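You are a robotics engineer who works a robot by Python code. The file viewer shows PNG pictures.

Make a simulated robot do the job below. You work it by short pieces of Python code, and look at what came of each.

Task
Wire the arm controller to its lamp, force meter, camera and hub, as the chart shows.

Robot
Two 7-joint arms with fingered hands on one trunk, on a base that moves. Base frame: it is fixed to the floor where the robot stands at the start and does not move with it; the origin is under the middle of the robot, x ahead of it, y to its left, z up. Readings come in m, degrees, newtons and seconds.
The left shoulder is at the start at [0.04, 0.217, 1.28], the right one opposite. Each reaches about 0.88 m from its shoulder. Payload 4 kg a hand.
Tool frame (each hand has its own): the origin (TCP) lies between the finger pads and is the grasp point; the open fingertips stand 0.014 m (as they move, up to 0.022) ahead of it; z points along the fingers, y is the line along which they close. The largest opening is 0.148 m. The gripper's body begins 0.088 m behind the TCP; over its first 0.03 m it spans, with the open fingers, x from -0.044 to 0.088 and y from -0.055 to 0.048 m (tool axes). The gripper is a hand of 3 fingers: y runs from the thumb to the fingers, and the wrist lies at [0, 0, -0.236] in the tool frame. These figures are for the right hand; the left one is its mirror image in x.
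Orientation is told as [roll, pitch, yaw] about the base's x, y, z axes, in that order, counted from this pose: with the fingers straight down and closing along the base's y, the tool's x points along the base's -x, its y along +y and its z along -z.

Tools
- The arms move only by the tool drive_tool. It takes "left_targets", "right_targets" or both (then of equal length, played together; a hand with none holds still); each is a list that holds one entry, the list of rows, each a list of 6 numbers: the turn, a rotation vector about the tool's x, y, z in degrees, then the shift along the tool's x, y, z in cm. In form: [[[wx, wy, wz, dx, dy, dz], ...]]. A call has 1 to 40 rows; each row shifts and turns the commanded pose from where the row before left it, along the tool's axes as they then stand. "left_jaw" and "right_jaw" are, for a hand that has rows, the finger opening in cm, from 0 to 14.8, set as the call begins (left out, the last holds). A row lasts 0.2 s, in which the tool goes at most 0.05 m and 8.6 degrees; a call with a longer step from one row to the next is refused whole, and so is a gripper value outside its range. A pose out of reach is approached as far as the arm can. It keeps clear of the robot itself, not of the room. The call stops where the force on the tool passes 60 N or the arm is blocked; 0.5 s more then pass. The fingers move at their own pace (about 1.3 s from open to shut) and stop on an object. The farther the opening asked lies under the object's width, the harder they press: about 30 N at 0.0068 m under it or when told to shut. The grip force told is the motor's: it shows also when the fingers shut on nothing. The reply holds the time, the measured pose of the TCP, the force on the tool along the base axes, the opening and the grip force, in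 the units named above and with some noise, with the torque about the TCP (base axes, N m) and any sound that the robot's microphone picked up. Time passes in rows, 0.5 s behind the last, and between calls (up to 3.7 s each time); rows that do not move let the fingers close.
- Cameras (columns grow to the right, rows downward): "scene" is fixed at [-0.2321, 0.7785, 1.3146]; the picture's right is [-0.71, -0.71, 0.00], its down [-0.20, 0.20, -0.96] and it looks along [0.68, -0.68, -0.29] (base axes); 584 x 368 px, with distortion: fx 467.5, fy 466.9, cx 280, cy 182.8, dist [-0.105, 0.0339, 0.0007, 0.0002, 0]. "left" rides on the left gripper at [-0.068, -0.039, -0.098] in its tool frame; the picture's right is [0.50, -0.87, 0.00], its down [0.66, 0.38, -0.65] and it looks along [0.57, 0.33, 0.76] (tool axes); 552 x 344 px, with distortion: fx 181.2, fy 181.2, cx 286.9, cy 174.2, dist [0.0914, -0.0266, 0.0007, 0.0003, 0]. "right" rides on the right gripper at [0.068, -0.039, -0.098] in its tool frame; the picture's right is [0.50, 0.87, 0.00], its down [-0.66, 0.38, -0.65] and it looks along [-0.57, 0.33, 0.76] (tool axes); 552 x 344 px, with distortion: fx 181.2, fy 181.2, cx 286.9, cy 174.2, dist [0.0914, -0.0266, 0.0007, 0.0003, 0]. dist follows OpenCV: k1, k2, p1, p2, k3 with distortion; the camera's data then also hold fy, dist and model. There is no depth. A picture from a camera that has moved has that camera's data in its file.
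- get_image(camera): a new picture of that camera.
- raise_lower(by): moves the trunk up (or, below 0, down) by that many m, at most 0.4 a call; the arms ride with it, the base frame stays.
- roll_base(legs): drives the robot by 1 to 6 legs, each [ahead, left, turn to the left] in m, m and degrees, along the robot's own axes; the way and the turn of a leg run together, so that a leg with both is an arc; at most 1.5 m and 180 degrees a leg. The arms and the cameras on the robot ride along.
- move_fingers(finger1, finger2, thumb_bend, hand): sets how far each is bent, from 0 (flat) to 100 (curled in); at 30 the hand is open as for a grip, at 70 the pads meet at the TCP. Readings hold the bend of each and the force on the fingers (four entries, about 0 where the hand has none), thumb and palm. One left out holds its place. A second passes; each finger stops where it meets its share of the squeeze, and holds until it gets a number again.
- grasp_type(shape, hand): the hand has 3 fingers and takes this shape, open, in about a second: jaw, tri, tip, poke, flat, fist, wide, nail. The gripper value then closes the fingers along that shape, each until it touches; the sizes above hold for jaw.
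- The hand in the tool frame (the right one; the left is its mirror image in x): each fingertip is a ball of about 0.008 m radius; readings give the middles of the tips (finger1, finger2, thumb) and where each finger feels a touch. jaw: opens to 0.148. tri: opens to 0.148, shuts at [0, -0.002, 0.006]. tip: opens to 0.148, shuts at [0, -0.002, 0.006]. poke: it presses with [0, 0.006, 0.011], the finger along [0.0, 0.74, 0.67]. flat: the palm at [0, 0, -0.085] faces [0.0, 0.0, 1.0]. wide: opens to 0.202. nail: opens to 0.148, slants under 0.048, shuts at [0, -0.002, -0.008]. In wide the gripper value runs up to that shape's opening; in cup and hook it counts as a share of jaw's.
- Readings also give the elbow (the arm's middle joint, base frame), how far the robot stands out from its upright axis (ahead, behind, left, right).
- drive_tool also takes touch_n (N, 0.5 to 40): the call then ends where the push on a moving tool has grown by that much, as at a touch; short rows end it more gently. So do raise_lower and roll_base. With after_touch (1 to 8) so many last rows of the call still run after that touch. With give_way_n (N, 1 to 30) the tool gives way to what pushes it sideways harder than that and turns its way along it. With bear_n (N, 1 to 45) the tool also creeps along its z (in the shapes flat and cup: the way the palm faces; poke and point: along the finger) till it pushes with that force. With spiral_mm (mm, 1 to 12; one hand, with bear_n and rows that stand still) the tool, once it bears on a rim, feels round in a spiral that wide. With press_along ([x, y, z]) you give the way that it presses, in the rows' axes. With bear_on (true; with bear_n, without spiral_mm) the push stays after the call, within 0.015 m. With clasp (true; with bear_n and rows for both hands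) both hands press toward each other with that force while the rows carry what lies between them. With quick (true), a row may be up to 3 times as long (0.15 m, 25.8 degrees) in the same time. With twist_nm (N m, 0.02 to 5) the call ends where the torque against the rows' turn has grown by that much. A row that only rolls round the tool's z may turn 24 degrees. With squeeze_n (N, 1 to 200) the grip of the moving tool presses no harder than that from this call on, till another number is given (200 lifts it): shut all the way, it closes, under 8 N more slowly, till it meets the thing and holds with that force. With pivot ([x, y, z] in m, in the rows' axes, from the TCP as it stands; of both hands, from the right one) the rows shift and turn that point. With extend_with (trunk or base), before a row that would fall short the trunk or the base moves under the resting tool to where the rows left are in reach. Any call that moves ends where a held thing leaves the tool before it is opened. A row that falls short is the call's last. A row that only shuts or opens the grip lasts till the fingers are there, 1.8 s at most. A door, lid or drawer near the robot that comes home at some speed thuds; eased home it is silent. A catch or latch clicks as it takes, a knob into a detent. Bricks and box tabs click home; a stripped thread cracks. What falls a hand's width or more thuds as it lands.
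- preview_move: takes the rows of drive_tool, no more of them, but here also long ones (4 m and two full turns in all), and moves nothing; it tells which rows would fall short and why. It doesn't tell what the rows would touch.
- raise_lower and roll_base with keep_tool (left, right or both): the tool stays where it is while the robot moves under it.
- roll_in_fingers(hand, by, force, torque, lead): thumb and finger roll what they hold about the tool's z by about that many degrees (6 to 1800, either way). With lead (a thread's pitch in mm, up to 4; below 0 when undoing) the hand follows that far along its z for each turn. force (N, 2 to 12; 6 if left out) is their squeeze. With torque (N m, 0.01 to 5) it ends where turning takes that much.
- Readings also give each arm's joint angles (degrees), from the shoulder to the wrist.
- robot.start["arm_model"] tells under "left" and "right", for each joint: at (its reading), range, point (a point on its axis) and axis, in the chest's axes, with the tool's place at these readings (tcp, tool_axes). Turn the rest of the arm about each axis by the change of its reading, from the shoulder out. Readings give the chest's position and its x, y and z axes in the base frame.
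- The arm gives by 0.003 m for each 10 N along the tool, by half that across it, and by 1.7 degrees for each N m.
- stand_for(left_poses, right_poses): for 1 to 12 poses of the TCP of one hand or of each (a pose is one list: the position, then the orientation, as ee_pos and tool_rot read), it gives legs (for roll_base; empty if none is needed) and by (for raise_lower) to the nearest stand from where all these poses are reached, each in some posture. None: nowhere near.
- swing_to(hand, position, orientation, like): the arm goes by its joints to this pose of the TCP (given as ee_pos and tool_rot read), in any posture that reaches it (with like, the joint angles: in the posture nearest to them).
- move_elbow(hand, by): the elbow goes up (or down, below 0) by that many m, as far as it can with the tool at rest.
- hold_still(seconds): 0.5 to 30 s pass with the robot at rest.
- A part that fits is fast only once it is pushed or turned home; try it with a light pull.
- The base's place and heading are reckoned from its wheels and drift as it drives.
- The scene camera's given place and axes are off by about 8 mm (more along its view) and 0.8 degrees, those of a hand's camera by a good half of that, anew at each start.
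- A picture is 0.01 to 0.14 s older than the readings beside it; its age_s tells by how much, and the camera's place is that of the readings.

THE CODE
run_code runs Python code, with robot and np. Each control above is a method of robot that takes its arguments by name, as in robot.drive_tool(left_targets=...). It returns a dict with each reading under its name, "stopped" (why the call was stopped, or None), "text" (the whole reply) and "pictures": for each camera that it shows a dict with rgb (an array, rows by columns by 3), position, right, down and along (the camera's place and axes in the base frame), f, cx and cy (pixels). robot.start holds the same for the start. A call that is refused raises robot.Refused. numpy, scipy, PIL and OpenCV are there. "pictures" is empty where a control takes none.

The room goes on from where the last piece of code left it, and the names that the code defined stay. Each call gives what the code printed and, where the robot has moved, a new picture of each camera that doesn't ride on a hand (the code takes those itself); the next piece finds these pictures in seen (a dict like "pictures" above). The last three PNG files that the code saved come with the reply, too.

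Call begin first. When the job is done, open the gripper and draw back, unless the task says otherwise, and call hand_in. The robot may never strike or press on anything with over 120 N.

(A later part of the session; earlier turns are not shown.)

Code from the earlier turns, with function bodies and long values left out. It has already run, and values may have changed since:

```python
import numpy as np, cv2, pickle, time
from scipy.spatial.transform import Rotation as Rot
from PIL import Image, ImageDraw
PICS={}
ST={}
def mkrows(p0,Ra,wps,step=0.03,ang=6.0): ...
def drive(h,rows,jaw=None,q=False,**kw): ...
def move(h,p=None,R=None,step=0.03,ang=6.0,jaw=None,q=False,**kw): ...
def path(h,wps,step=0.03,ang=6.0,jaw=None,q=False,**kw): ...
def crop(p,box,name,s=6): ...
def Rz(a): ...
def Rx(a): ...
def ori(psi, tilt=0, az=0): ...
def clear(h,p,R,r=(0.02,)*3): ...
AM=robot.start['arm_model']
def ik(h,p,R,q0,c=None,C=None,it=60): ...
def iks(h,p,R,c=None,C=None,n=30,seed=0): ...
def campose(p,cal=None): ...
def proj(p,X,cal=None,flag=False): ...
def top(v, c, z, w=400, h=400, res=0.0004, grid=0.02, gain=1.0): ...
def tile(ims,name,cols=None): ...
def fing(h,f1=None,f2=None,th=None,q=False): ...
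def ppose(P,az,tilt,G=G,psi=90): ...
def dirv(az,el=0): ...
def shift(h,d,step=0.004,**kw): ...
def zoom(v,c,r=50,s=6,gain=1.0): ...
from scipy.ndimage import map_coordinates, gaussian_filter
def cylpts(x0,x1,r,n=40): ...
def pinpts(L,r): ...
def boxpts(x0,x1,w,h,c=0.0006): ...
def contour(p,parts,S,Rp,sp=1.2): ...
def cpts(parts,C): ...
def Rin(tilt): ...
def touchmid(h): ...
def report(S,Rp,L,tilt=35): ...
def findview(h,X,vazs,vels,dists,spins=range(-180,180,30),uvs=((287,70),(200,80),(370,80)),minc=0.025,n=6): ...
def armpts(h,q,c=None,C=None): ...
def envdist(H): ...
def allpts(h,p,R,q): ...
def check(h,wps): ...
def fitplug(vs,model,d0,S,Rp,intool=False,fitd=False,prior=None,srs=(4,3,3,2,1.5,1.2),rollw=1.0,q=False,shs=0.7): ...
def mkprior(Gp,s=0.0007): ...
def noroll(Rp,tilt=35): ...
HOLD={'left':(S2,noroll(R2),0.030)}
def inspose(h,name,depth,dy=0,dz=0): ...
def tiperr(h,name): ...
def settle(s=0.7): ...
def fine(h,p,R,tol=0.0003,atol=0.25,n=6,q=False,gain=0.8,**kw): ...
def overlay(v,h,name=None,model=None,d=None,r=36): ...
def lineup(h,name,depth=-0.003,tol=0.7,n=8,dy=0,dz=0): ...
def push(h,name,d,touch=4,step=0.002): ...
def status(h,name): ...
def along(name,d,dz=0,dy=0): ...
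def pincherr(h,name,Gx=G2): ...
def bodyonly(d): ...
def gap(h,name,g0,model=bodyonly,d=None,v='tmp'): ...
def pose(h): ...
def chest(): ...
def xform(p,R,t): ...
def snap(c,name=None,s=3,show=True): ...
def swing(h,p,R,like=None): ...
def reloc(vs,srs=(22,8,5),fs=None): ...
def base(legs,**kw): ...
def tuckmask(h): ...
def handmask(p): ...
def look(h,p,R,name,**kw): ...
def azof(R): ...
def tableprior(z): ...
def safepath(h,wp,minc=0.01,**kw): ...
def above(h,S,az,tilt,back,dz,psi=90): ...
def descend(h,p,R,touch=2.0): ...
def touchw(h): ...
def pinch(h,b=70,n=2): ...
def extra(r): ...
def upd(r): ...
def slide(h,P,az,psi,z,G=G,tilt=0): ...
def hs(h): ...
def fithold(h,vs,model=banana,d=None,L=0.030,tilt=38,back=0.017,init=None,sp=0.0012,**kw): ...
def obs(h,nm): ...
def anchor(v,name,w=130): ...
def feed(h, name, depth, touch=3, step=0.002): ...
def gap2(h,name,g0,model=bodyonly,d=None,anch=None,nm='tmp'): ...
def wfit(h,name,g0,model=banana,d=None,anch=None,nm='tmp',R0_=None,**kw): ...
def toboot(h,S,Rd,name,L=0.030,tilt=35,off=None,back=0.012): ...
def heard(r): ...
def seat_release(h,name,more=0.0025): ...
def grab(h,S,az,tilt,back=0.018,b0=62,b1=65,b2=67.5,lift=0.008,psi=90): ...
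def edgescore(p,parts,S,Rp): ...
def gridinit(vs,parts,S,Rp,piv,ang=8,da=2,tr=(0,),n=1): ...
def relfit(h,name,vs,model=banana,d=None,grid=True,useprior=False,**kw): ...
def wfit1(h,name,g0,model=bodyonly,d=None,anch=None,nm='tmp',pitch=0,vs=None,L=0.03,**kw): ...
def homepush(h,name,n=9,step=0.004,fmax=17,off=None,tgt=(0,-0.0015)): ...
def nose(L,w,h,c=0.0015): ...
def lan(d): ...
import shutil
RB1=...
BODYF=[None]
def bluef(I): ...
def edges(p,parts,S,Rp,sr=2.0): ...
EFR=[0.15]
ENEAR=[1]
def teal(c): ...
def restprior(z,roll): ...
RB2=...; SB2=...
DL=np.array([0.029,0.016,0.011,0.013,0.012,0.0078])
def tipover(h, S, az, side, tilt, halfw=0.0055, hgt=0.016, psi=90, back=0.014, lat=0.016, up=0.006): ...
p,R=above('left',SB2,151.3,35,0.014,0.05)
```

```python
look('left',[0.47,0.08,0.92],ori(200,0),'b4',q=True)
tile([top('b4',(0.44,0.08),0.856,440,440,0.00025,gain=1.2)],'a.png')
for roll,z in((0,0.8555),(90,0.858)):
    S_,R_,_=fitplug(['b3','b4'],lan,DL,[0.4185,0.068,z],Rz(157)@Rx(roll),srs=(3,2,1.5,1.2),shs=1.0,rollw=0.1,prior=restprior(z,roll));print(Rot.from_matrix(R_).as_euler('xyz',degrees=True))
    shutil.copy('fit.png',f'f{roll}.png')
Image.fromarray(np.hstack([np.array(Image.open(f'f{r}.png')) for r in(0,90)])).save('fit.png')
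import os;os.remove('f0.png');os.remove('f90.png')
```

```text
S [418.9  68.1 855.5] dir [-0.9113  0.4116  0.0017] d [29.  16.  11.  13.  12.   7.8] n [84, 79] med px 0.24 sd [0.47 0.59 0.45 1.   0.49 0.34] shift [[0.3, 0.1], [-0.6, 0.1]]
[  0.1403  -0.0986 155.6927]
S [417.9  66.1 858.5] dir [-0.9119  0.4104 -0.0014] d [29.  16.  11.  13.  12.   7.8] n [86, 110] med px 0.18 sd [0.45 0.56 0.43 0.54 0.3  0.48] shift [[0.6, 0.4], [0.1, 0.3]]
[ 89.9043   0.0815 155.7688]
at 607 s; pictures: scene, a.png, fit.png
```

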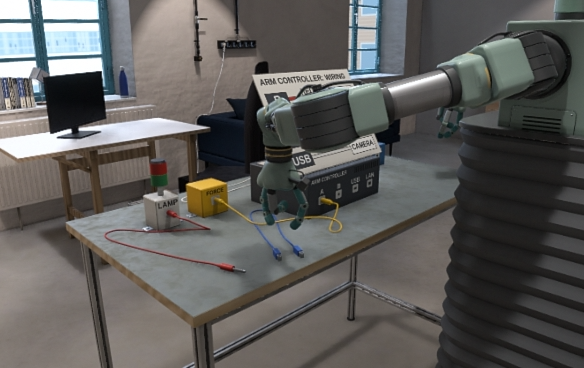

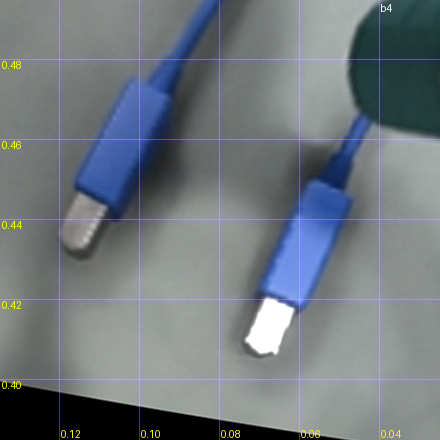

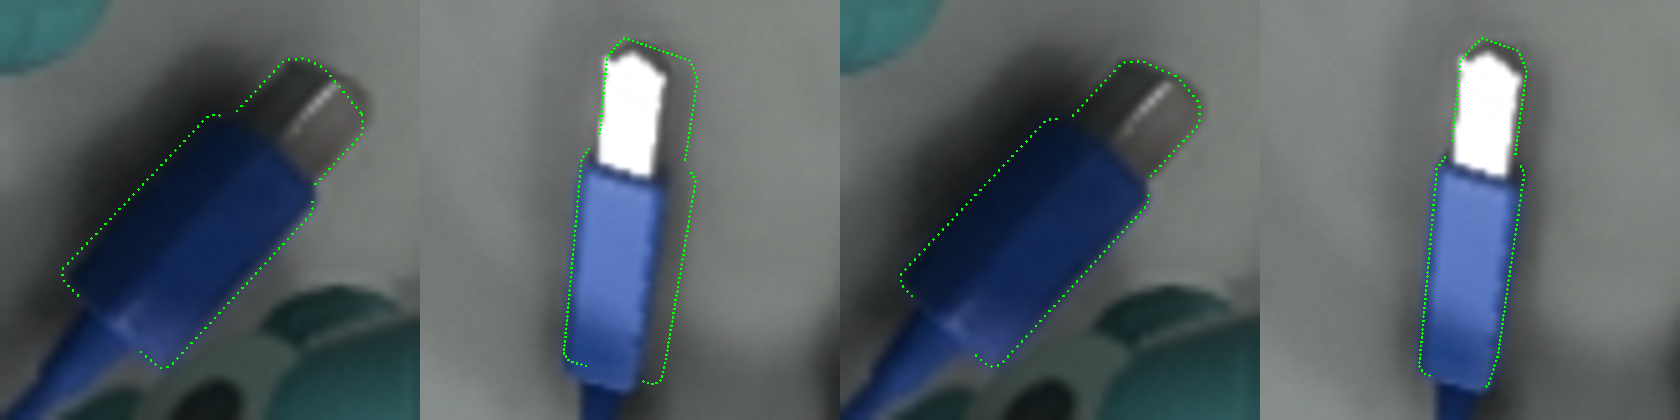

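```python
def margin(h,q):
    rg=np.array(AM[h]['range']);return float(np.minimum(q-rg[:,0],rg[:,1]-q).min())
def iktrack(h,wps,q0=None,start=None):
    p0,Ra=start or pose(h);q=np.array(ST[h+'_joint angles'] if q0 is None else q0,float);m=999;em=0
    for p1,R1 in wps:
        p1=np.array(p1,float);rv=Rot.from_matrix(Ra.T@R1).as_rotvec()
        for t in np.linspace(0.125,1,8):
            q,e,el=ik(h,p0+(p1-p0)*t,Ra@Rot.from_rotvec(rv*t).as_matrix(),q,it=15);m=min(m,margin(h,q));em=max(em,e)
        p0,Ra=p1,R1
    return q,m,em
GN=np.array([0,0.005,0.007]);GT=np.array([0,0.0075,0.007])
def giverpose(S,Rp,sg,tilt=38,nose=0.006):
    R=Rp@Rx(90*sg)@ori(90,tilt,180);return S+Rp[:,0]*nose-R@GN,R
def takerpose(S,Rp,tilt=38,back=0.019):
    R=Rp@ori(90,tilt,0);return S-Rp[:,0]*back-R@GT,R
pg0,Rg0=ppose([0.41,0.07,0.9],-25,38,GN)
sol=[x for x in iks('left',pg0,Rg0,n=20) if x[1][5]<0 and x[2][2]>1.08];print(sol[0]);qg0=sol[0][1]
pt0,Rt0=np.array([0.48,-0.45,1.0]),ori(90,30,0);sol=[x for x in iks('right',pt0,Rt0,n=20) if x[1][5]<0 and x[2][2]>1.1];print(sol[0]);qt0=sol[0][1]
out=[]
for Sx in([0.46,-0.2,1.0],[0.47,-0.1,1.0],[0.45,-0.3,1.03]):
  for azp in(20,45,70,90):
    for roll in(-45,-20,0,20,45):
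      for sg in(1,-1):
        Rp=Rz(azp)@Rx(roll);S=np.array(Sx);pg,Rg=giverpose(S,Rp,sg);pt,Rt=takerpose(S,Rp)
        c=min(clear('left',pg,Rg,None)[1],clear('right',pt,Rt,None)[1])
        if c<0.03: continue
        qg,mg,eg=iktrack('left',[(pg,Rg)],qg0,(pg0,Rg0));qt,mt,et=iktrack('right',[(pt,Rt)],qt0,(pt0,Rt0))
        if max(eg,et)>2e-3: continue
        out.append((min(mg,mt),Sx,azp,roll,sg,round(c,3),qg.round(),qt.round()))
out.sort(key=lambda x:-x[0])
for o in out[:8]: print(o)
```

```text
(np.float64(22.297332250079663), array([  53.4037,   85.2794,  -91.1188,  121.7027,   47.3311,  -30.3955, -134.2342]), array([0.0876, 0.273 , 1.2419]))
(np.float64(15.221553577447253), array([  71.1595,   38.3998,  -82.5046,  128.7784,   84.1467, -115.5437,  -55.755 ]), array([ 0.3256, -0.7262,  1.1838]))
(16.43180724666938, [0.47, -0.1, 1.0], 70, 20, -1, np.float64(0.056), array([  10.,   60.,  -26.,  110.,  -68.,   37., -155.]), array([  63.,    5.,  -69.,   86.,   99.,  -78., -150.]))
(15.647023953490844, [0.47, -0.1, 1.0], 70, 0, -1, np.float64(0.07), array([  42.,   68.,  -84.,  102., -136.,  -42.,  -55.]), array([  67.,    5.,  -76.,   98.,   79.,  -80., -138.]))
(15.546693434608045, [0.46, -0.2, 1.0], 70, 20, -1, np.float64(0.065), array([  50.,   63.,  -84.,  120.,  -44.,   -2., -153.]), array([  62.,   20.,  -68.,  100.,  104.,  -77., -152.]))
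(14.971276838786451, [0.47, -0.1, 1.0], 70, -20, -1, np.float64(0.04), array([  39.,   60.,  -85.,   89., -125.,  -68.,  -65.]), array([  71.,    2.,  -87.,  106.,   62.,  -88., -126.]))
(14.706877343961338, [0.46, -0.2, 1.0], 70, 0, -1, np.float64(0.076), array([  45.,   60.,  -88.,  112., -114.,  -28.,  -89.]), array([  66.,   20.,  -75.,  113.,   82.,  -79., -140.]))
(14.29334093929088, [0.47, -0.1, 1.0], 45, -20, -1, np.float64(0.034), array([  42.,   49.,  -73.,   63., -145.,  -98.,  -19.]), array([  72.,   -9.,  -92.,  102.,   68., -113.,  -87.]))
(14.28007171101632, [0.46, -0.2, 1.0], 45, -20, -1, np.float64(0.034), array([  45.,   46.,  -82.,   77., -147.,  -77.,  -36.]), array([  72.,    6.,  -92.,  121.,   70., -119.,  -82.]))
(13.302026130642844, [0.46, -0.2, 1.0], 70, -20, -1, np.float64(0.045), array([  43.,   53.,  -92.,   99., -116.,  -56.,  -87.]), array([  69.,   18.,  -86.,  122.,   63.,  -89., -127.]))
at 607 s; pictures: none, as the robot has not moved
```

```python
SB2,RB2=S_,R_;azg=azof(RB2)-180;print(azg)
fing('left',62,62,q=True)
p,R=above('left',SB2,azg,38,0.0097,0.028)
safepath('left',[([0.45,0.08,0.95],ori(120,0)),([0.42,0.08,0.94],ori(90,25,azg)),(p,R)],ang=7.5);settle();print(ST['left_joint angles'])
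snap('left','g0',show=False)
SB2,RB2,_=fitplug(['g0'],lan,DL,SB2,RB2,srs=(3,2,1.5,1.2),rollw=0.1,prior=restprior(0.858,1));azg=azof(RB2)-180;print(azg)
```

```text
-24.231233056125262
hand ('table', 0.027) arm ('chart', 0.179) other arm 0.487 ik err 0.0002 q [  26.   83.  -63.  121.   48.  -33. -136.]
left t 612.3 pos [0.4154 0.0682 0.8976] rpy [-38.1, 0.1, 65.8] F [0.2, -0.3, -0.5] T [0.01, 0.04, -0.05] open 0.0362 g 0.0 | stopped: None
[25.4, 83.8, -62.8, 121.5, 46.2, -32.3, -134.0]
S [419.3  67.5 858.1] dir [-0.908   0.419  -0.0011] d [29.  16.  11.  13.  12.   7.8] n [66] med px 0.14 sd [0.22 0.33 0.47 0.89 0.52 0.54] shift [[0.0, 0.0]]
-24.772896283649118
at 613 s; pictures: scene, fit.png
```

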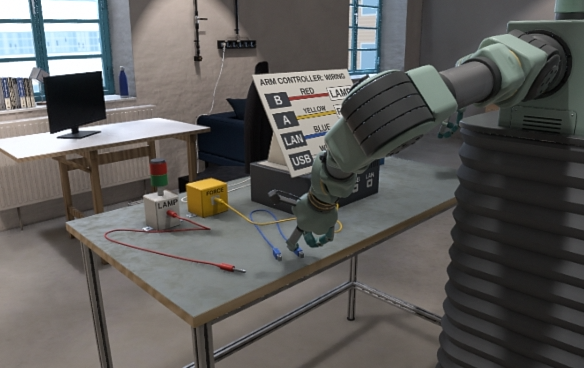

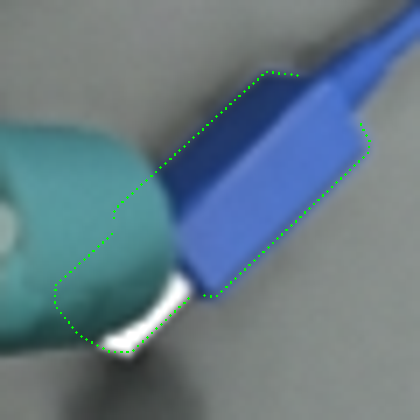

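```python
grab('left',SB2,azg,38,0.0085,b1=66,b2=70.2,lift=0.012)
snap('left','g2',show=False)
tile([zoom('g2',(290,150),48,7,1.4)],'a.png')
```

```text
>> ['stopped in row 10 (left hand): the force on the tool changed by as much as was asked; the commanded pose now l']
down err [1.5 0.  0.3] tips z [0.8581 0.8589] F [-0.49, 0.63, 2.21] ff [0.8, 0.0, 0.0]
  >> ['stopped in row 6 (left hand): the force on the tool changed by as much as was asked; the commanded pose now li']
  ff [2.3, 3.1] bend [65.0, 66.0] tips [[-13.8, 8.5, 5.9], [11.4, 8.0, 7.2]] touch [[-9.5, 12.9, 15.1], [9.2, 12.4, 15.7]] sep 18.7 z [0.8488, 0.8487] F [-0.2, -0.9, 4.9]
  ff [5.0, 3.3] bend [67.0, 68.0] tips [[-10.7, 4.1, 8.4], [9.4, 3.7, 8.0]] touch [[-5.8, 5.0, 10.9], [3.3, 3.6, 8.2]] sep 9.6 z [0.8569, 0.8599] F [-1.2, 0.1, 1.9]
  ff [2.9, 2.8] bend [66.0, 68.0] tips [[-10.5, 4.7, 8.1], [9.4, 3.7, 8.0]] touch [[-4.5, 4.8, 8.0], [3.7, 3.3, 7.6]] sep 8.3 z [0.8699, 0.8712] F [-0.2, 0.1, 0.3]
at 625 s; pictures: scene, a.png
```

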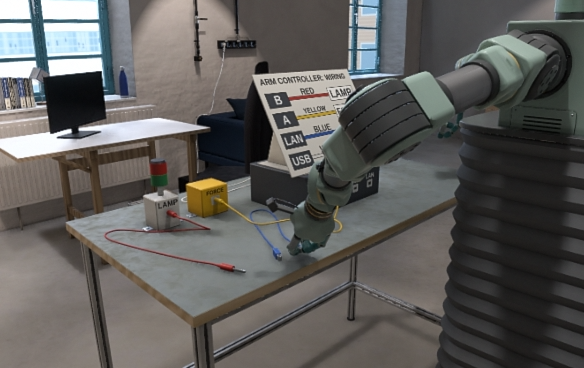

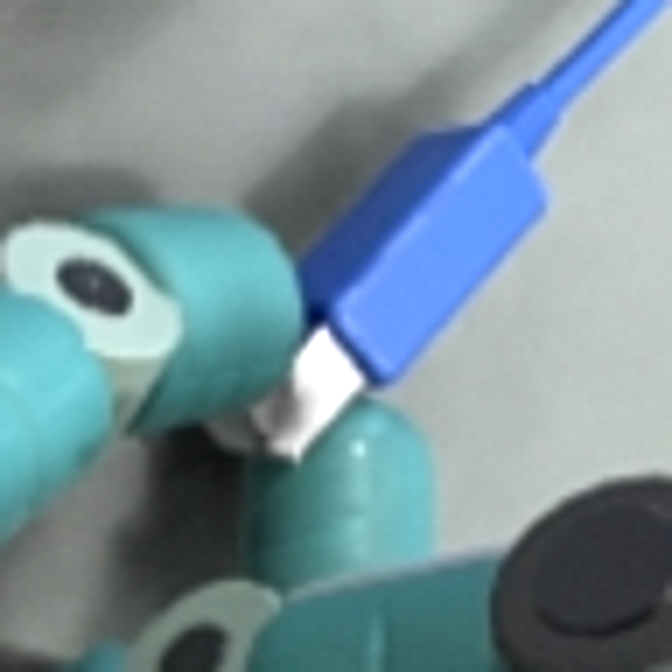

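```python
fing('left',74,74,q=True);hs('left');settle(0.5);hs('left')
snap('left','g3',show=False)
def giverfit(h,vs,model,d,init=None,tilt=38,sp=0.0012,**kw):
    Gp=touchmid(h);t=ST[h+'_touch']
    if init is None:
        Rp=ori(90,tilt,180).T@Rx(90);init=(Gp-Rp[:,0]*0.006,Rp)
    n0=np.array([1.,0,0])
    pr=lambda S,R:np.r_[(R.T@(Gp-S))[2]/0.0006,(R.T@(Gp-S))[1]/0.002,(R[:,1]@n0)/0.06]
    S,Rp,_=fitplug(vs,model,d,*init[:2],intool=True,prior=pr,rollw=0.1,**kw)
    print('pinch in plug frame',(Rp.T@(Gp-S)*1000).round(1),'vs nominal',Rot.from_matrix((ori(90,tilt,180).T@Rx(90)).T@Rp).as_euler('xyz',degrees=True).round(1));return S,Rp
GIV=giverfit('left',['g3'],lan,DL)
```

```text
ff [4.9, 4.8] bend [68.0, 69.0] tips [[-9.8, 3.9, 6.2], [9.4, 1.8, 5.6]] touch [[-4.4, 3.0, 5.6], [4.3, 3.2, 6.2]] sep 8.7 z [0.8728, 0.8723] F [0.3, 1.1, 0.7]
  ff [4.9, 4.9] bend [68.0, 69.0] tips [[-9.8, 3.9, 6.2], [9.4, 1.8, 5.6]] touch [[-3.8, 3.0, 5.6], [4.2, 2.9, 6.3]] sep 8.0 z [0.8728, 0.8724] F [0.4, 0.8, -0.2]
S [-0.7 -0.9 12.4] dir [ 0.0616  0.8006 -0.5961] d [29.  16.  11.  13.  12.   7.8] n [68] med px 0.07 sd [0.44 0.42 0.7  1.32 1.18 2.1 ] shift [[-0.0, -0.0]]
pinch in plug frame [ 7.   2.8 -0.6] vs nominal [ 2.6  3.5 -1.3]
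at 626 s; pictures: scene, fit.png
```

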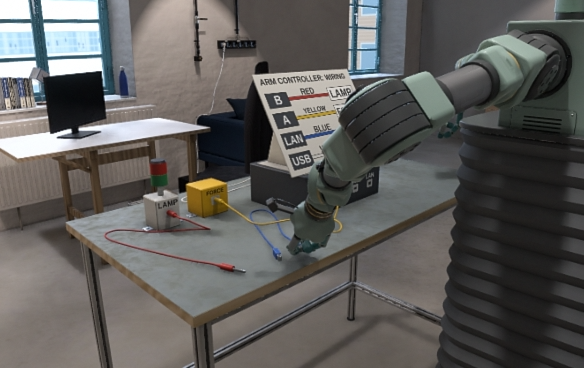

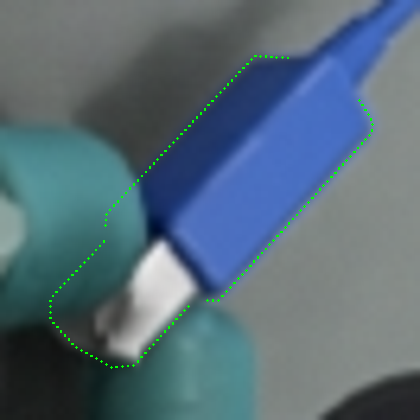

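```python
SH=np.array([0.47,-0.08,1.0]);RpH=Rz(70)@Rx(5)
pg,Rg=giverpose(SH,RpH,-1)
t,R=pose('left')
def slerp(Ra,Rb,t): return Ra@Rot.from_rotvec(Rot.from_matrix(Ra.T@Rb).as_rotvec()*t).as_matrix()
wpg=[(t+[0.01,0,0.07],R),([0.46,0.02,0.98],slerp(R,Rg,0.5)),(pg,Rg)]
print(np.degrees(Rot.from_matrix(R.T@Rg).magnitude()));check('left',wpg)
p0,Ra=pose('left');r=robot.preview_move(left_targets=[mkrows(p0,Ra,[(np.array(p),R) for p,R in wpg],0.03,6)]);print(r['text'])
```

```text
114.09809375983079
hand ('table', 0.021) arm ('table', 0.113) other arm 0.466 ik err 0.0319 q [  -1.   37.    4.  102.  -83.   65. -172.]
every row is in reach
left fingertips at the last pose, as now bent (base frame): [[0.475, -0.076, 1.009], [0.472, -0.076, 0.99], [0.471, -0.024, 1.001]]
at 626 s; pictures: scene
```

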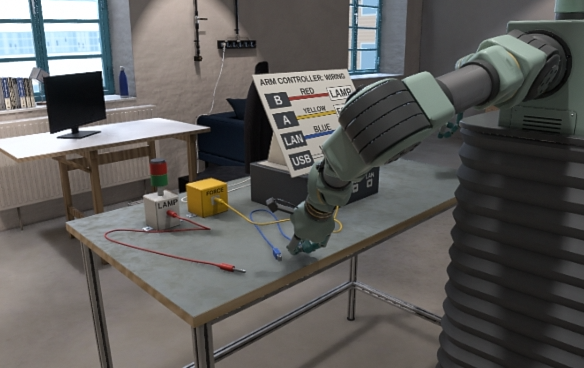

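```python
path('left',wpg,step=0.015,ang=4);settle();hs('left');print(ST['left_joint angles'],ST['left_elbow'])
snap('left','g4',2);GIV=giverfit('left',['g4'],lan,DL,GIV)
snap('scene','s',show=False);crop(PICS['s'],(180,100,430,300),'b.png',4)
```

```text
left t 634.9 pos [ 0.4656 -0.0714  0.9993] rpy [-35.7, -84.6, -22.1] F [0.4, 0.0, 0.3] T [-0.01, 0.0, 0.02] open 0.0383 g 4.6 | stopped: None
  ff [4.7, 4.9] bend [68.0, 69.0] tips [[-9.8, 3.9, 6.2], [9.5, 3.2, 6.0]] touch [[-5.4, 3.6, 6.3], [3.0, 2.5, 6.2]] sep 8.5 z [1.0036, 0.9953] F [0.5, -0.4, 0.4]
[48.6, 72.1, -89.6, 104.1, -138.0, -39.6, -49.5] [0.1462, 0.2491, 1.183]
S [-0.6 -1.3 13.4] dir [-0.0731  0.6811 -0.7286] d [29.  16.  11.  13.  12.   7.8] n [64] med px 0.11 sd [0.49 0.4  0.79 1.24 0.68 1.37] shift [[-0.0, -0.0]]
pinch in plug frame [ 8.2  1.7 -0.1] vs nominal [ 2.8 -4.2  8.9]
at 636 s; pictures: scene, g4.png, fit.png, b.png
```

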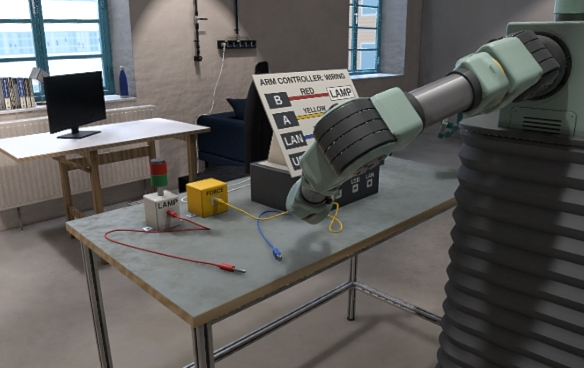

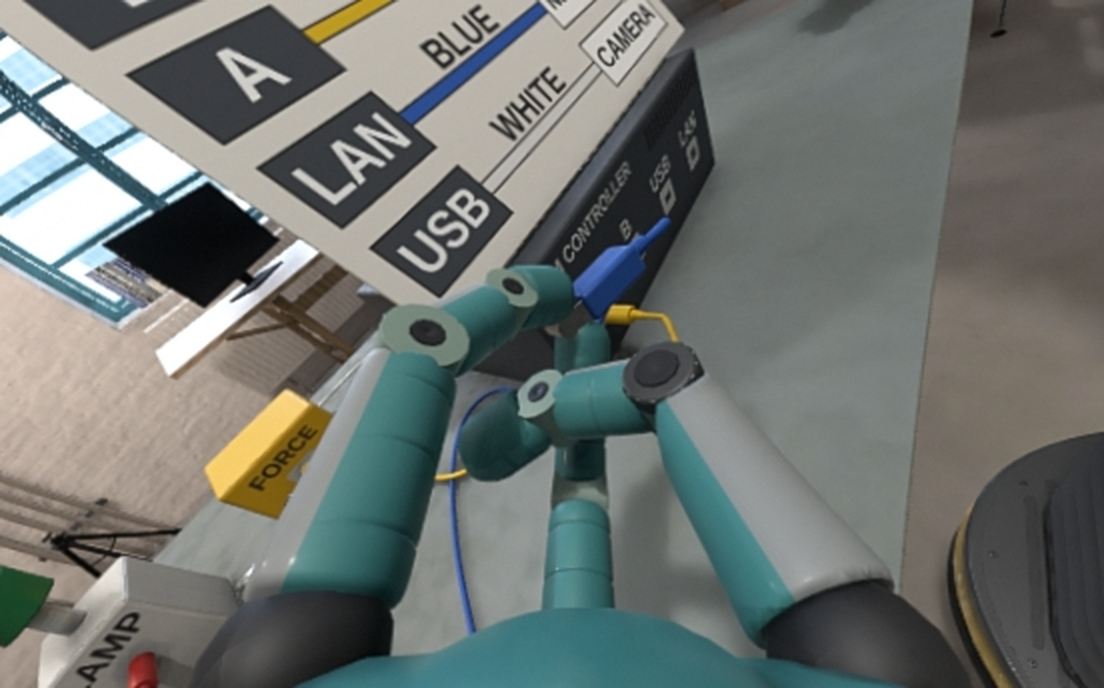

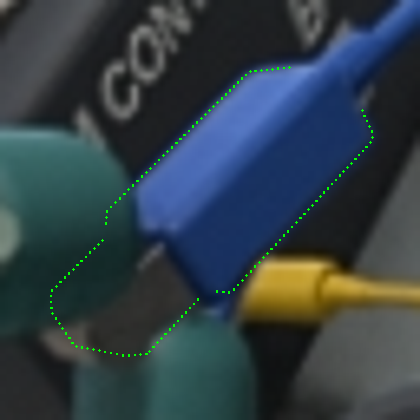

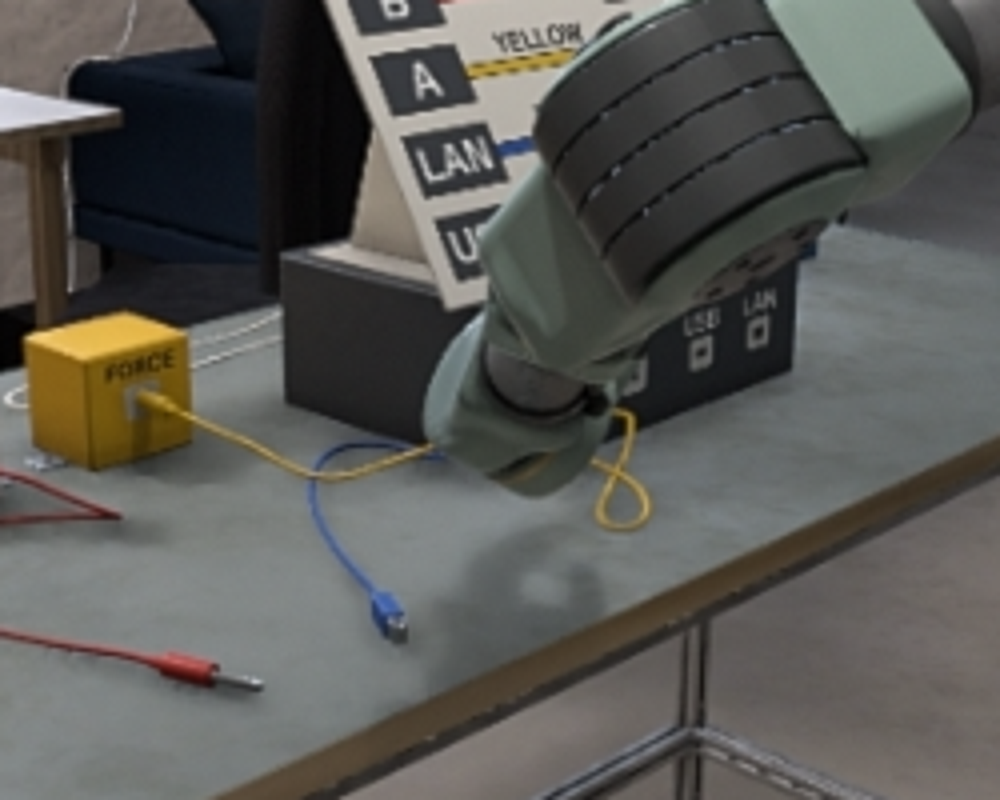

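```python
def plugworld(h,HG):
    t,R=pose(h);S=t+R@HG[0];Rp=R@HG[1]
    if Rp[2,2]<0: Rp=Rp@Rx(180)
    return S,Rp
Sw,Rw=plugworld('left',GIV);print(Sw,Rot.from_matrix(Rw).as_euler('xyz',degrees=True))
fing('right',61,61,q=True)
pt,Rt=takerpose(Sw,Rw)
pre=pt-Rt[:,2]*0.035
wpt=[([0.48,-0.45,1.03],ori(90,30,10)),([0.45,-0.25,1.05],slerp(ori(90,30,10),Rt,0.7)),(pt-Rt[:,2]*0.07,Rt),(pre,Rt)]
check('right',wpt+[(pt,Rt)]);p0,Ra=pose('right');r=robot.preview_move(right_targets=[mkrows(p0,Ra,[(np.array(p),R) for p,R in wpt+[(pt,Rt)]],0.035,7)]);print(r['text'])
```

```text
[ 0.4695 -0.0832  0.9986] [ 8.0794 -5.0852 78.6188]
hand ('ctrl', 0.056) arm ('chart', 0.14) other arm 0.022 ik err 0.0 q [  56.    1.  -60.   89.   90.  -84. -161.]
every row is in reach
right fingertips at the last pose, as now bent (base frame): [[0.489, -0.109, 0.993], [0.448, -0.102, 0.998], [0.463, -0.147, 1.016]]
at 636 s; pictures: scene
```

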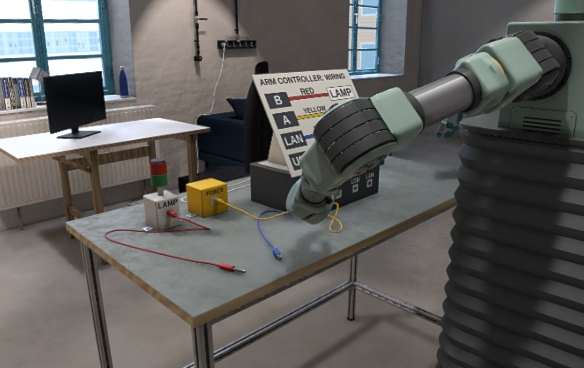

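```python
path('right',wpt,step=0.03,ang=7);settle();print(ST['right_joint angles']);hs('left')
snap('left','t0a',show=False);snap('right','t0b',2)
Sw2,Rw2,_=fitplug(['t0a','t0b'],lan,DL,Sw,Rw,shs=1.0,rollw=0.1,srs=(5,4,3,2,1.5,1.2));print(Sw2,Rot.from_matrix(Rw2).as_euler('xyz',degrees=True))
```

```text
right t 642.4 pos [ 0.4701 -0.1245  1.0329] rpy [-43.1, -8.1, 169.1] F [0.2, 0.5, 0.1] T [-0.03, 0.02, -0.01] open 0.0366 g 0.1 | stopped: None
[58.8, 5.1, -60.0, 94.5, 93.2, -86.5, -157.0]
  ff [4.7, 4.9] bend [68.0, 69.0] tips [[-9.8, 3.9, 6.2], [9.5, 3.2, 6.0]] touch [[-5.8, 3.9, 5.7], [3.6, 3.0, 6.0]] sep 9.4 z [1.0039, 0.9945] F [-0.2, 0.4, 0.0]
S [468.6 -81.2 997.3] dir [0.2711 0.9623 0.0243] d [29.  16.  11.  13.  12.   7.8] n [62, 50] med px 0.11 sd [0.7  0.71 0.74 1.29 0.66 0.79] shift [[0.2, -0.7], [0.4, -1.0]]
[ 0.4686 -0.0812  0.9973] [10.0998 -1.3933 74.2682]
at 643 s; pictures: scene, t0b.png, fit.png
```

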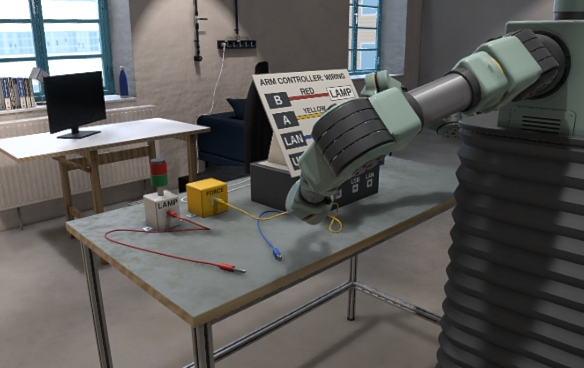

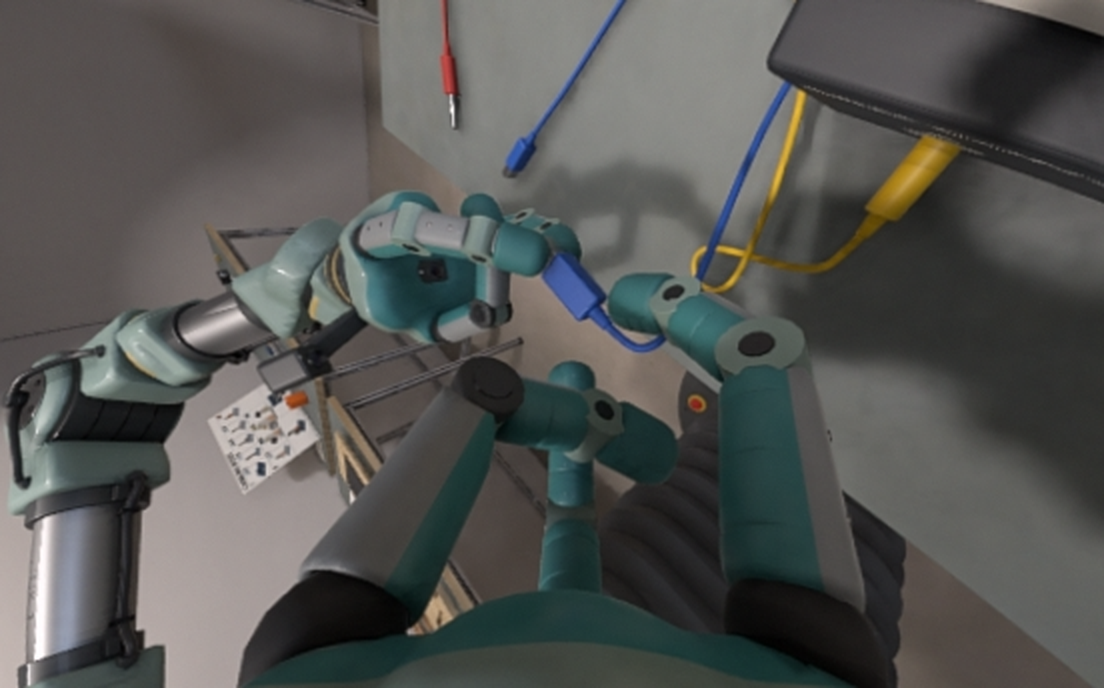

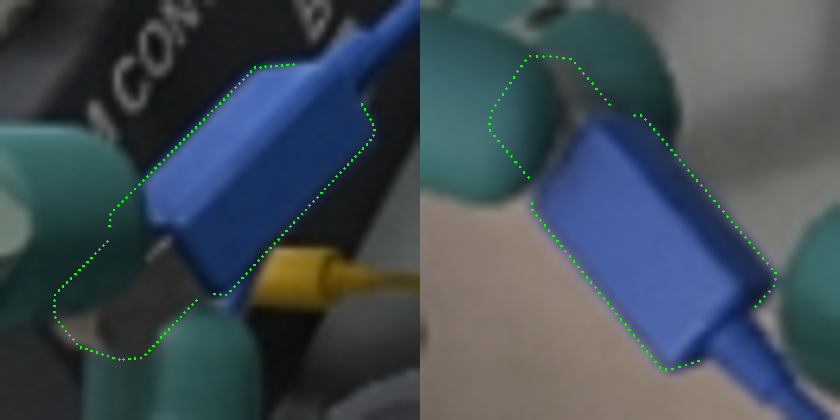

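```python
pt,Rt=takerpose(Sw2,Rw2,back=0.019)
move('right',pt-Rt[:,2]*0.015,Rt,step=0.006,ang=2,touch_n=3,q=True)
move('right',pt,Rt,step=0.004,ang=2,touch_n=3,q=True);fine('right',pt,Rt,tol=0.001,atol=1,n=3,touch_n=3);hs('left');hs('right')
snap('left','t1a',show=False);snap('right','t1b',show=False)
Sw3,Rw3,_=fitplug(['t1a','t1b'],lan,DL,Sw2,Rw2,shs=1.0,rollw=0.1,srs=(3,2,1.5,1.2));print(Rot.from_matrix(Rw3).as_euler('xyz',degrees=True))
t,R=pose('right');print('pinch in plug frame',(Rw3.T@(t+R@GT-Sw3)*1000).round(1))
tile([zoom('t1a',(310,140),60,5,1.3),zoom('t1b',(287,160),60,5,1.3)],'a.png')
```

```text
fine [np.float64(0.7)] err mm [-0.4   0.6  -0.16] deg 0.2
  ff [4.6, 5.0] bend [68.0, 69.0] tips [[-9.8, 3.9, 6.2], [9.5, 3.2, 6.0]] touch [[-5.7, 3.6, 5.8], [4.0, 3.4, 6.5]] sep 9.7 z [1.0038, 0.9941] F [-1.0, 0.0, 0.7]
  ff [0.0, 0.0] bend [61.0, 61.0] tips [[20.9, 12.4, 6.0], [-20.5, 12.9, 5.7]] touch None sep None z [None, None] F [-0.2, 0.0, -0.6]
S [468.1 -81.3 997.7] dir [0.2624 0.9648 0.0192] d [29.  16.  11.  13.  12.   7.8] n [31, 60] med px 0.1 sd [0.7  0.62 0.73 3.89 0.86 0.76] shift [[-0.3, -0.1], [-0.0, 0.2]]
[ 7.078  -1.0979 74.7834]
pinch in plug frame [-18.3   0.1  -0.7]
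at 647 s; pictures: scene, fit.png, a.png
```

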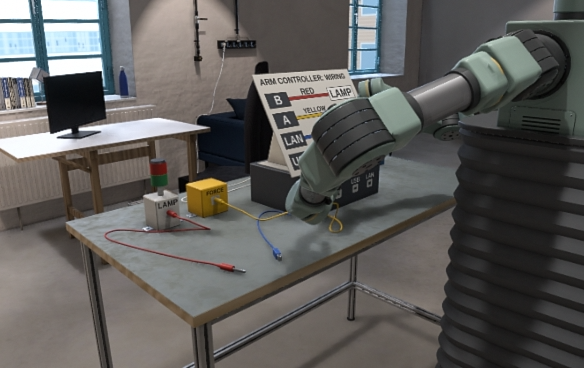

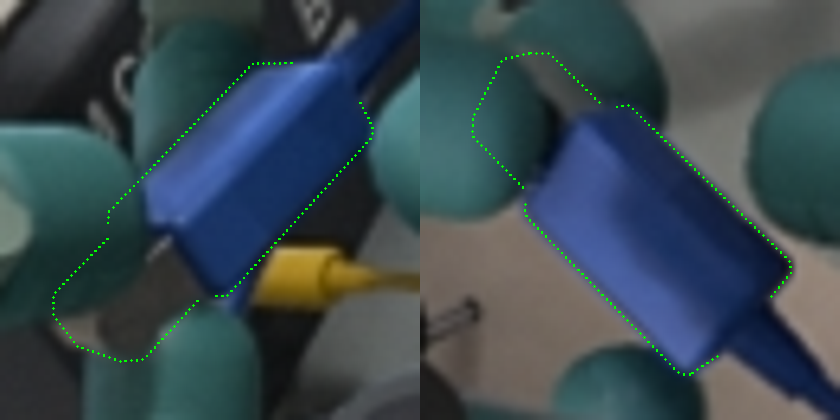

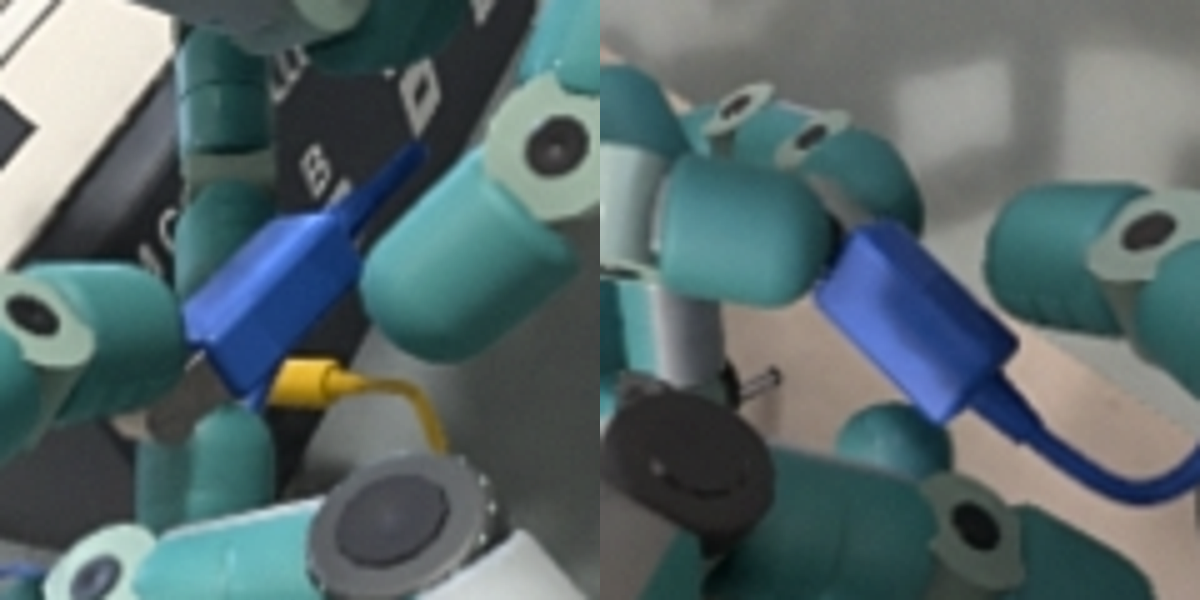

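```python
fing('right',67.3,67.3,q=True);hs('right');settle(0.5);hs('right');hs('left')
if min(ST['right_finger forces'][:2])>3:
    fing('left',61,61,q=True);hs('right')
    t,R=pose('left');move('left',t-R[:,2]*0.03+Rw3[:,0]*0.012,R,step=0.008,q=True);settle(0.5);hs('right')
    snap('right','t2b',show=False);P=snap('left','t2a',show=False);P['held']=pose('right')
    t,R=pose('right');S_,R_,_=fitplug(['t2b','t2a'],lan,DL,R.T@(Sw3-t),R.T@Rw3,intool=True,shs=1.0,rollw=0.1,srs=(4,3,2,1.5,1.2));report(S_,R_,0.013,38);print('pinch',(R_.T@(touchmid('right')-S_)*1000).round(1))
    HOLD['right']=HOLD['right0']=(S_,R_,0.013)
```

```text
ff [9.6, 9.6] bend [66.0, 67.0] tips [[14.3, 6.3, 6.5], [-13.0, 6.0, 6.5]] touch [[8.9, 6.1, 6.1], [-7.2, 5.9, 5.9]] sep 16.1 z [0.997, 1.0001] F [-0.1, -2.1, 0.0]
  ff [9.5, 9.5] bend [66.0, 67.0] tips [[14.3, 6.3, 6.5], [-13.4, 6.4, 6.8]] touch [[8.7, 6.1, 5.6], [-8.2, 5.5, 5.9]] sep 16.9 z [0.9974, 1.0005] F [-1.0, -2.7, -0.2]
  ff [5.7, 4.9] bend [68.0, 69.0] tips [[-9.8, 3.9, 6.2], [9.5, 3.2, 6.0]] touch [[-5.4, 4.8, 6.4], [3.1, 3.1, 5.6]] sep 8.7 z [1.0039, 0.9955] F [1.4, 1.3, 0.5]
  ff [9.4, 9.3] bend [66.0, 67.0] tips [[14.5, 4.7, 5.4], [-11.7, 6.0, 6.0]] touch [[9.4, 5.6, 5.8], [-7.0, 6.1, 6.0]] sep 16.4 z [0.9976, 0.9999] F [0.7, 0.7, -0.1]
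  ff [9.4, 9.3] bend [66.0, 67.0] tips [[14.5, 4.7, 5.4], [-11.7, 6.0, 6.0]] touch [[9.3, 5.4, 6.7], [-7.0, 6.4, 6.0]] sep 16.3 z [0.9962, 0.9989] F [-0.1, -0.6, -1.0]
S [-1.8 -9.  16.9] dir [ 0.005  -0.7735  0.6338] d [29.  16.  11.  13.  12.   7.8] n [55, 42] med px 0.19 sd [0.77 0.65 0.64 2.19 0.57 0.98] shift [[-0.5, -1.2], [1.0, -0.8]]
tip(tool) mm [ -1.7 -19.   25.2] roll -3.6 pitch-up -1.3 yaw -0.3
pinch [-18.2  -2.9  -1.4]
at 653 s; pictures: scene, fit.png
```

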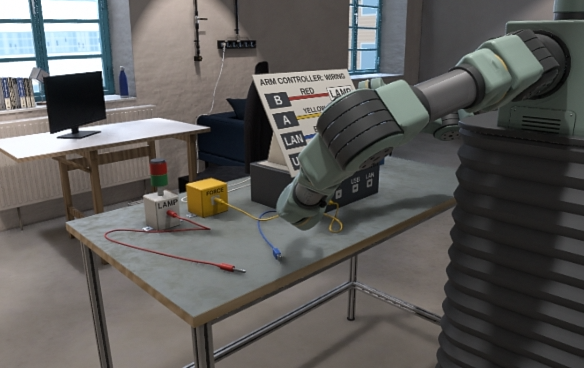

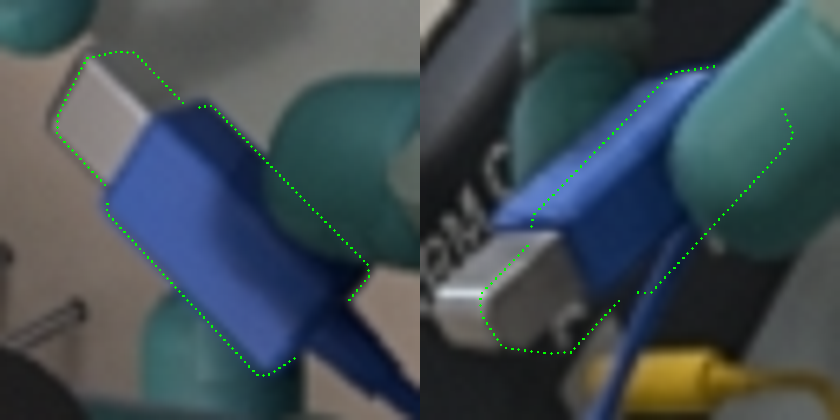

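```python
def edgescore(p,parts,S,Rp):
    C=contour(p,parts,S,Rp,1.0)
    if 'sm' not in p: p['sm']=gaussian_filter(p['rgb'].astype(float),(0.4,0.4,0))
    uv=proj(p,cpts(parts,C)@Rp.T+S);N=np.array([c[4] for c in C]);f=lambda Q:np.stack([map_coordinates(p['sm'][...,c],[Q[:,1],Q[:,0]],order=1,mode='nearest') for c in range(3)],-1)
    a,b=f(uv-N*0.7),f(uv+N*0.7);g=np.linalg.norm(a-b,axis=1);ok=~(teal(a)|teal(b))
    if BODYF[0] is not None:
        k=np.array([c[0]==0 for c in C]);g[k]=np.maximum(0,(BODYF[0](a)-BODYF[0](b))[k,0])*0.6
    return np.minimum(g[ok],14).sum()/max(1,ok.sum()+5)
def searchfit(vs,model,d,S,Rp,rng=(0.003,0.003,0.003),ang=(4,5,5),n=500,intool=False,seed=0,**kw):
    rs=np.random.RandomState(seed);parts=model(d)
    def sc(S,R):
        s=0
        for v in vs:
            p=PICS[v]
            if intool: t,Rt=p.get('held',p.get('tcp'));s+=edgescore(p,parts,Rt@S+t,Rt@R)
            else: s+=edgescore(p,parts,S,R)
        return s
    best=(sc(S,Rp),S,Rp)
    for i in range(n):
        k=1 if i<n*0.5 else 0.4 if i<n*0.8 else 0.2;b=(0,S,Rp) if i<n*0.5 else best
        R1=b[2]@Rot.from_rotvec(rs.uniform(-1,1,3)*ang*k,degrees=True).as_matrix();S1=b[1]+b[2]@(rs.uniform(-1,1,3)*rng*k);s=sc(S1,R1)
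        if s>best[0]: best=(s,S1,R1)
    kw.setdefault('srs',(2,1.5,1.2));kw.setdefault('rollw',0.1)
    return fitplug(vs,model,d,best[1],best[2],intool=intool,**kw)
Gp=touchmid('right')
S_,R_,_=searchfit(['t2b','t2a'],lan,DL,Gp+Rin(38)[:,0]*0.018,Rin(38),intool=True,shs=1.0);report(S_,R_,0.013,38);print('pinch',(R_.T@(touchmid('right')-S_)*1000).round(1))
HOLD['right']=HOLD['right0']=(S_,R_,0.013)
```

```text
S [  0.1 -11.   15.4] dir [-0.0847 -0.7474  0.6589] d [29.  16.  11.  13.  12.   7.8] n [59, 35] med px 0.16 sd [0.75 0.65 0.67 2.22 1.08 1.03] shift [[0.2, 0.5], [-0.6, 0.3]]
tip(tool) mm [ -1.  -20.7  23.9] roll -4.4 pitch-up -3.4 yaw 4.9
pinch [-18.6   0.9  -4.3]
at 653 s; pictures: fit.png
```

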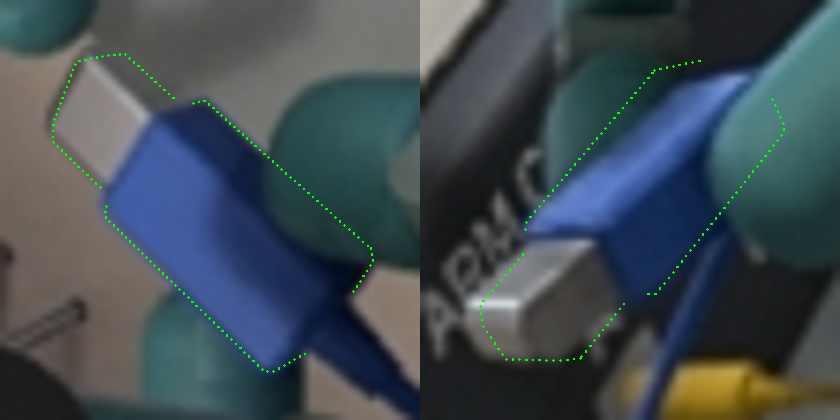

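```python
class Boxy(list): pass
def corners(x0,x1,w,h,i=0.0003): return np.array([[x,sy*(w/2-i),sz*(h/2-i)] for x in(x0+i,x1-i) for sy in(-1,1) for sz in(-1,1)])
def lan(d):
    b=Boxy([corners(-d[0],0,d[1],d[2]),corners(-0.0003,d[3]-0.0003,d[4],d[5]),corners(-d[0]-0.012,-d[0],0.007,0.007)]);return b
BE=[(a,a^(1<<k),k) for a in range(8) for k in range(3) if not a&(1<<k)]
_contour0=contour if '_contour0' not in globals() else _contour0
def contour(p,parts,S,Rp,sp=1.2):
    if not isinstance(parts,Boxy): return _contour0(p,parts,S,Rp,sp)
    o=Rp.T@(campose(p)[0]-S);out=[]
    for k in(0,1):
        P=parts[k];uv=proj(p,P@Rp.T+S);cen=uv.mean(0)
        for a,b,ax in BE:
            if k==1 and a<4 and b<4: continue
            vis=[]
            for j in range(3):
                if j==ax: continue
                dim=2-j;sg=1 if a&(1<<j) else -1;v=o-P[a];vis.append(sg*v[dim]/np.linalg.norm(v))
            if max(vis)<0.02: continue
            inner=min(vis)>0.02
            if inner and min(vis)<0.18: continue
            L=np.linalg.norm(uv[b]-uv[a])
            if L<2.5: continue
            t=(uv[b]-uv[a])/L;n=np.array([t[1],-t[0]]);n=n if n@((uv[a]+uv[b])/2-cen)>0 else -n
            ss=np.arange(1.2,L-1.1,sp*(1.5 if inner else 1))/L;X=P[a]+(P[b]-P[a])*ss[:,None];ok=np.ones(len(ss),bool)
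            for j,Q in enumerate(parts):
                if j==k: continue
                D=o-X;D[np.abs(D)<1e-9]=1e-9;t1=(Q.min(0)-0.0006-X)/D;t2=(Q.max(0)+0.0006-X)/D;tn=np.minimum(t1,t2).max(1);tf=np.maximum(t1,t2).min(1);ok&=~((tn<tf)&(tf>0.012))
            out+=[(k,a,b,s,n,inner) for s in ss[ok]]
    return out
def cpts(parts,C): return np.array([parts[c[0]][c[1]]*(1-c[3])+parts[c[0]][c[2]]*c[3] for c in C])
_edges0=edges if '_edges0' not in globals() else _edges0
def edges(p,parts,S,Rp,sr=2.0):
    if not isinstance(parts,Boxy): return _edges0(p,parts,S,Rp,sr)
    C=contour(p,parts,S,Rp)
    if 'sm' not in p: p['sm']=gaussian_filter(p['rgb'].astype(float),(0.4,0.4,0))
    uv=proj(p,cpts(parts,C)@Rp.T+S);N=np.array([c[4] for c in C]);ts=np.arange(-sr-1,sr+1.01,0.2);Q=uv[:,None]+N[:,None]*ts[None,:,None]
    I=np.stack([map_coordinates(p['sm'][...,c],[Q[...,1],Q[...,0]],order=3,mode='nearest') for c in range(3)],-1)
    Gd=np.linalg.norm(np.gradient(I,axis=1),axis=2)/0.2;keep=[];E=[]
    Gb=Gd if BODYF[0] is None else np.linalg.norm(np.gradient(BODYF[0](I),axis=1),axis=2)/0.2
    for i,c in enumerate(C):
        tl=teal(I[i])
        if (tl.mean()>0.05 if c[5] else tl[ts<-0.8].mean()>0.2) or not(3<uv[i,0]<p['rgb'].shape[1]-3 and 3<uv[i,1]<p['rgb'].shape[0]-3): continue
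        g=Gb[i] if c[0]==0 and not c[5] else Gd[i];pk=[j for j in range(5,len(ts)-5) if g[j]>=g[j-1] and g[j]>g[j+1] and g[j]>max(6,0.25*g.max())]
        if not pk: continue
        j=max(pk,key=lambda j:g[j]/(1+(ts[j]/sr)**2*2));t=ts[j]+0.2*0.5*(g[j-1]-g[j+1])/(g[j-1]-2*g[j]+g[j+1])
        keep.append(c);E.append(uv[i]+N[i]*t)
    return keep,np.array(E).reshape(-1,2)
def edgescore(p,parts,S,Rp):
    C=contour(p,parts,S,Rp,1.5)
    if 'sm' not in p: p['sm']=gaussian_filter(p['rgb'].astype(float),(0.4,0.4,0))
    uv=proj(p,cpts(parts,C)@Rp.T+S);N=np.array([c[4] for c in C]);f=lambda Q:np.stack([map_coordinates(p['sm'][...,c],[Q[:,1],Q[:,0]],order=1,mode='nearest') for c in range(3)],-1)
    a,b=f(uv-N*0.7),f(uv+N*0.7);g=np.linalg.norm(a-b,axis=1)
    if not isinstance(parts,Boxy):
        ok=~(teal(a)|teal(b));return np.minimum(g[ok],14).sum()/max(1,ok.sum()+5)
    if BODYF[0] is not None:
        k=np.array([c[0]==0 and not c[5] for c in C]);g[k]=np.maximum(0,(BODYF[0](a)-BODYF[0](b))[k,0])
    g=np.minimum(g,25);g[teal(a)]=8;return g.mean()
S_,R_,DLn=fitplug(['b0','b1','b2','pl0','pl1'],lan,DL,[0.4244,0.0774,0.858],Rz(151.3)@Rx(90),fitd=True,srs=(2,2,1.5,1.2),shs=1.0,rollw=0.1);shutil.copy('fit.png','a.png')
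S_,R_,_=searchfit(['t2b','t2a'],lan,DLn,Gp+Rin(38)[:,0]*0.018,Rin(38),intool=True,shs=1.0);report(S_,R_,0.013,38);print('pinch',(R_.T@(touchmid('right')-S_)*1000).round(1))
```

```text
S [424.1  77.5 857. ] dir [-0.8768  0.4809 -0.0025] d [29.5 15.3 11.8 12.9 12.   8. ] n [150, 109, 143, 113, 165] med px 0.13 sd [0.3  0.6  1.82 0.53 0.28 0.81] shift [[-0.5, -1.3], [0.3, -0.3], [-0.3, 0.9], [0.6, 0.6], [-0.1, 0.7]]
S [  0.5 -11.3  16.2] dir [ 0.0246 -0.812   0.5831] d [29.5 15.3 11.8 12.9 12.   8. ] n [115, 105] med px 0.2 sd [0.72 0.62 0.63 0.78 0.34 0.4 ] shift [[0.4, 0.6], [-1.0, -0.1]]
tip(tool) mm [  0.8 -21.9  23.8] roll -0.8 pitch-up 2.3 yaw -1.4
pinch [-19.7  -1.1  -2. ]
at 653 s; pictures: a.png, fit.png
```

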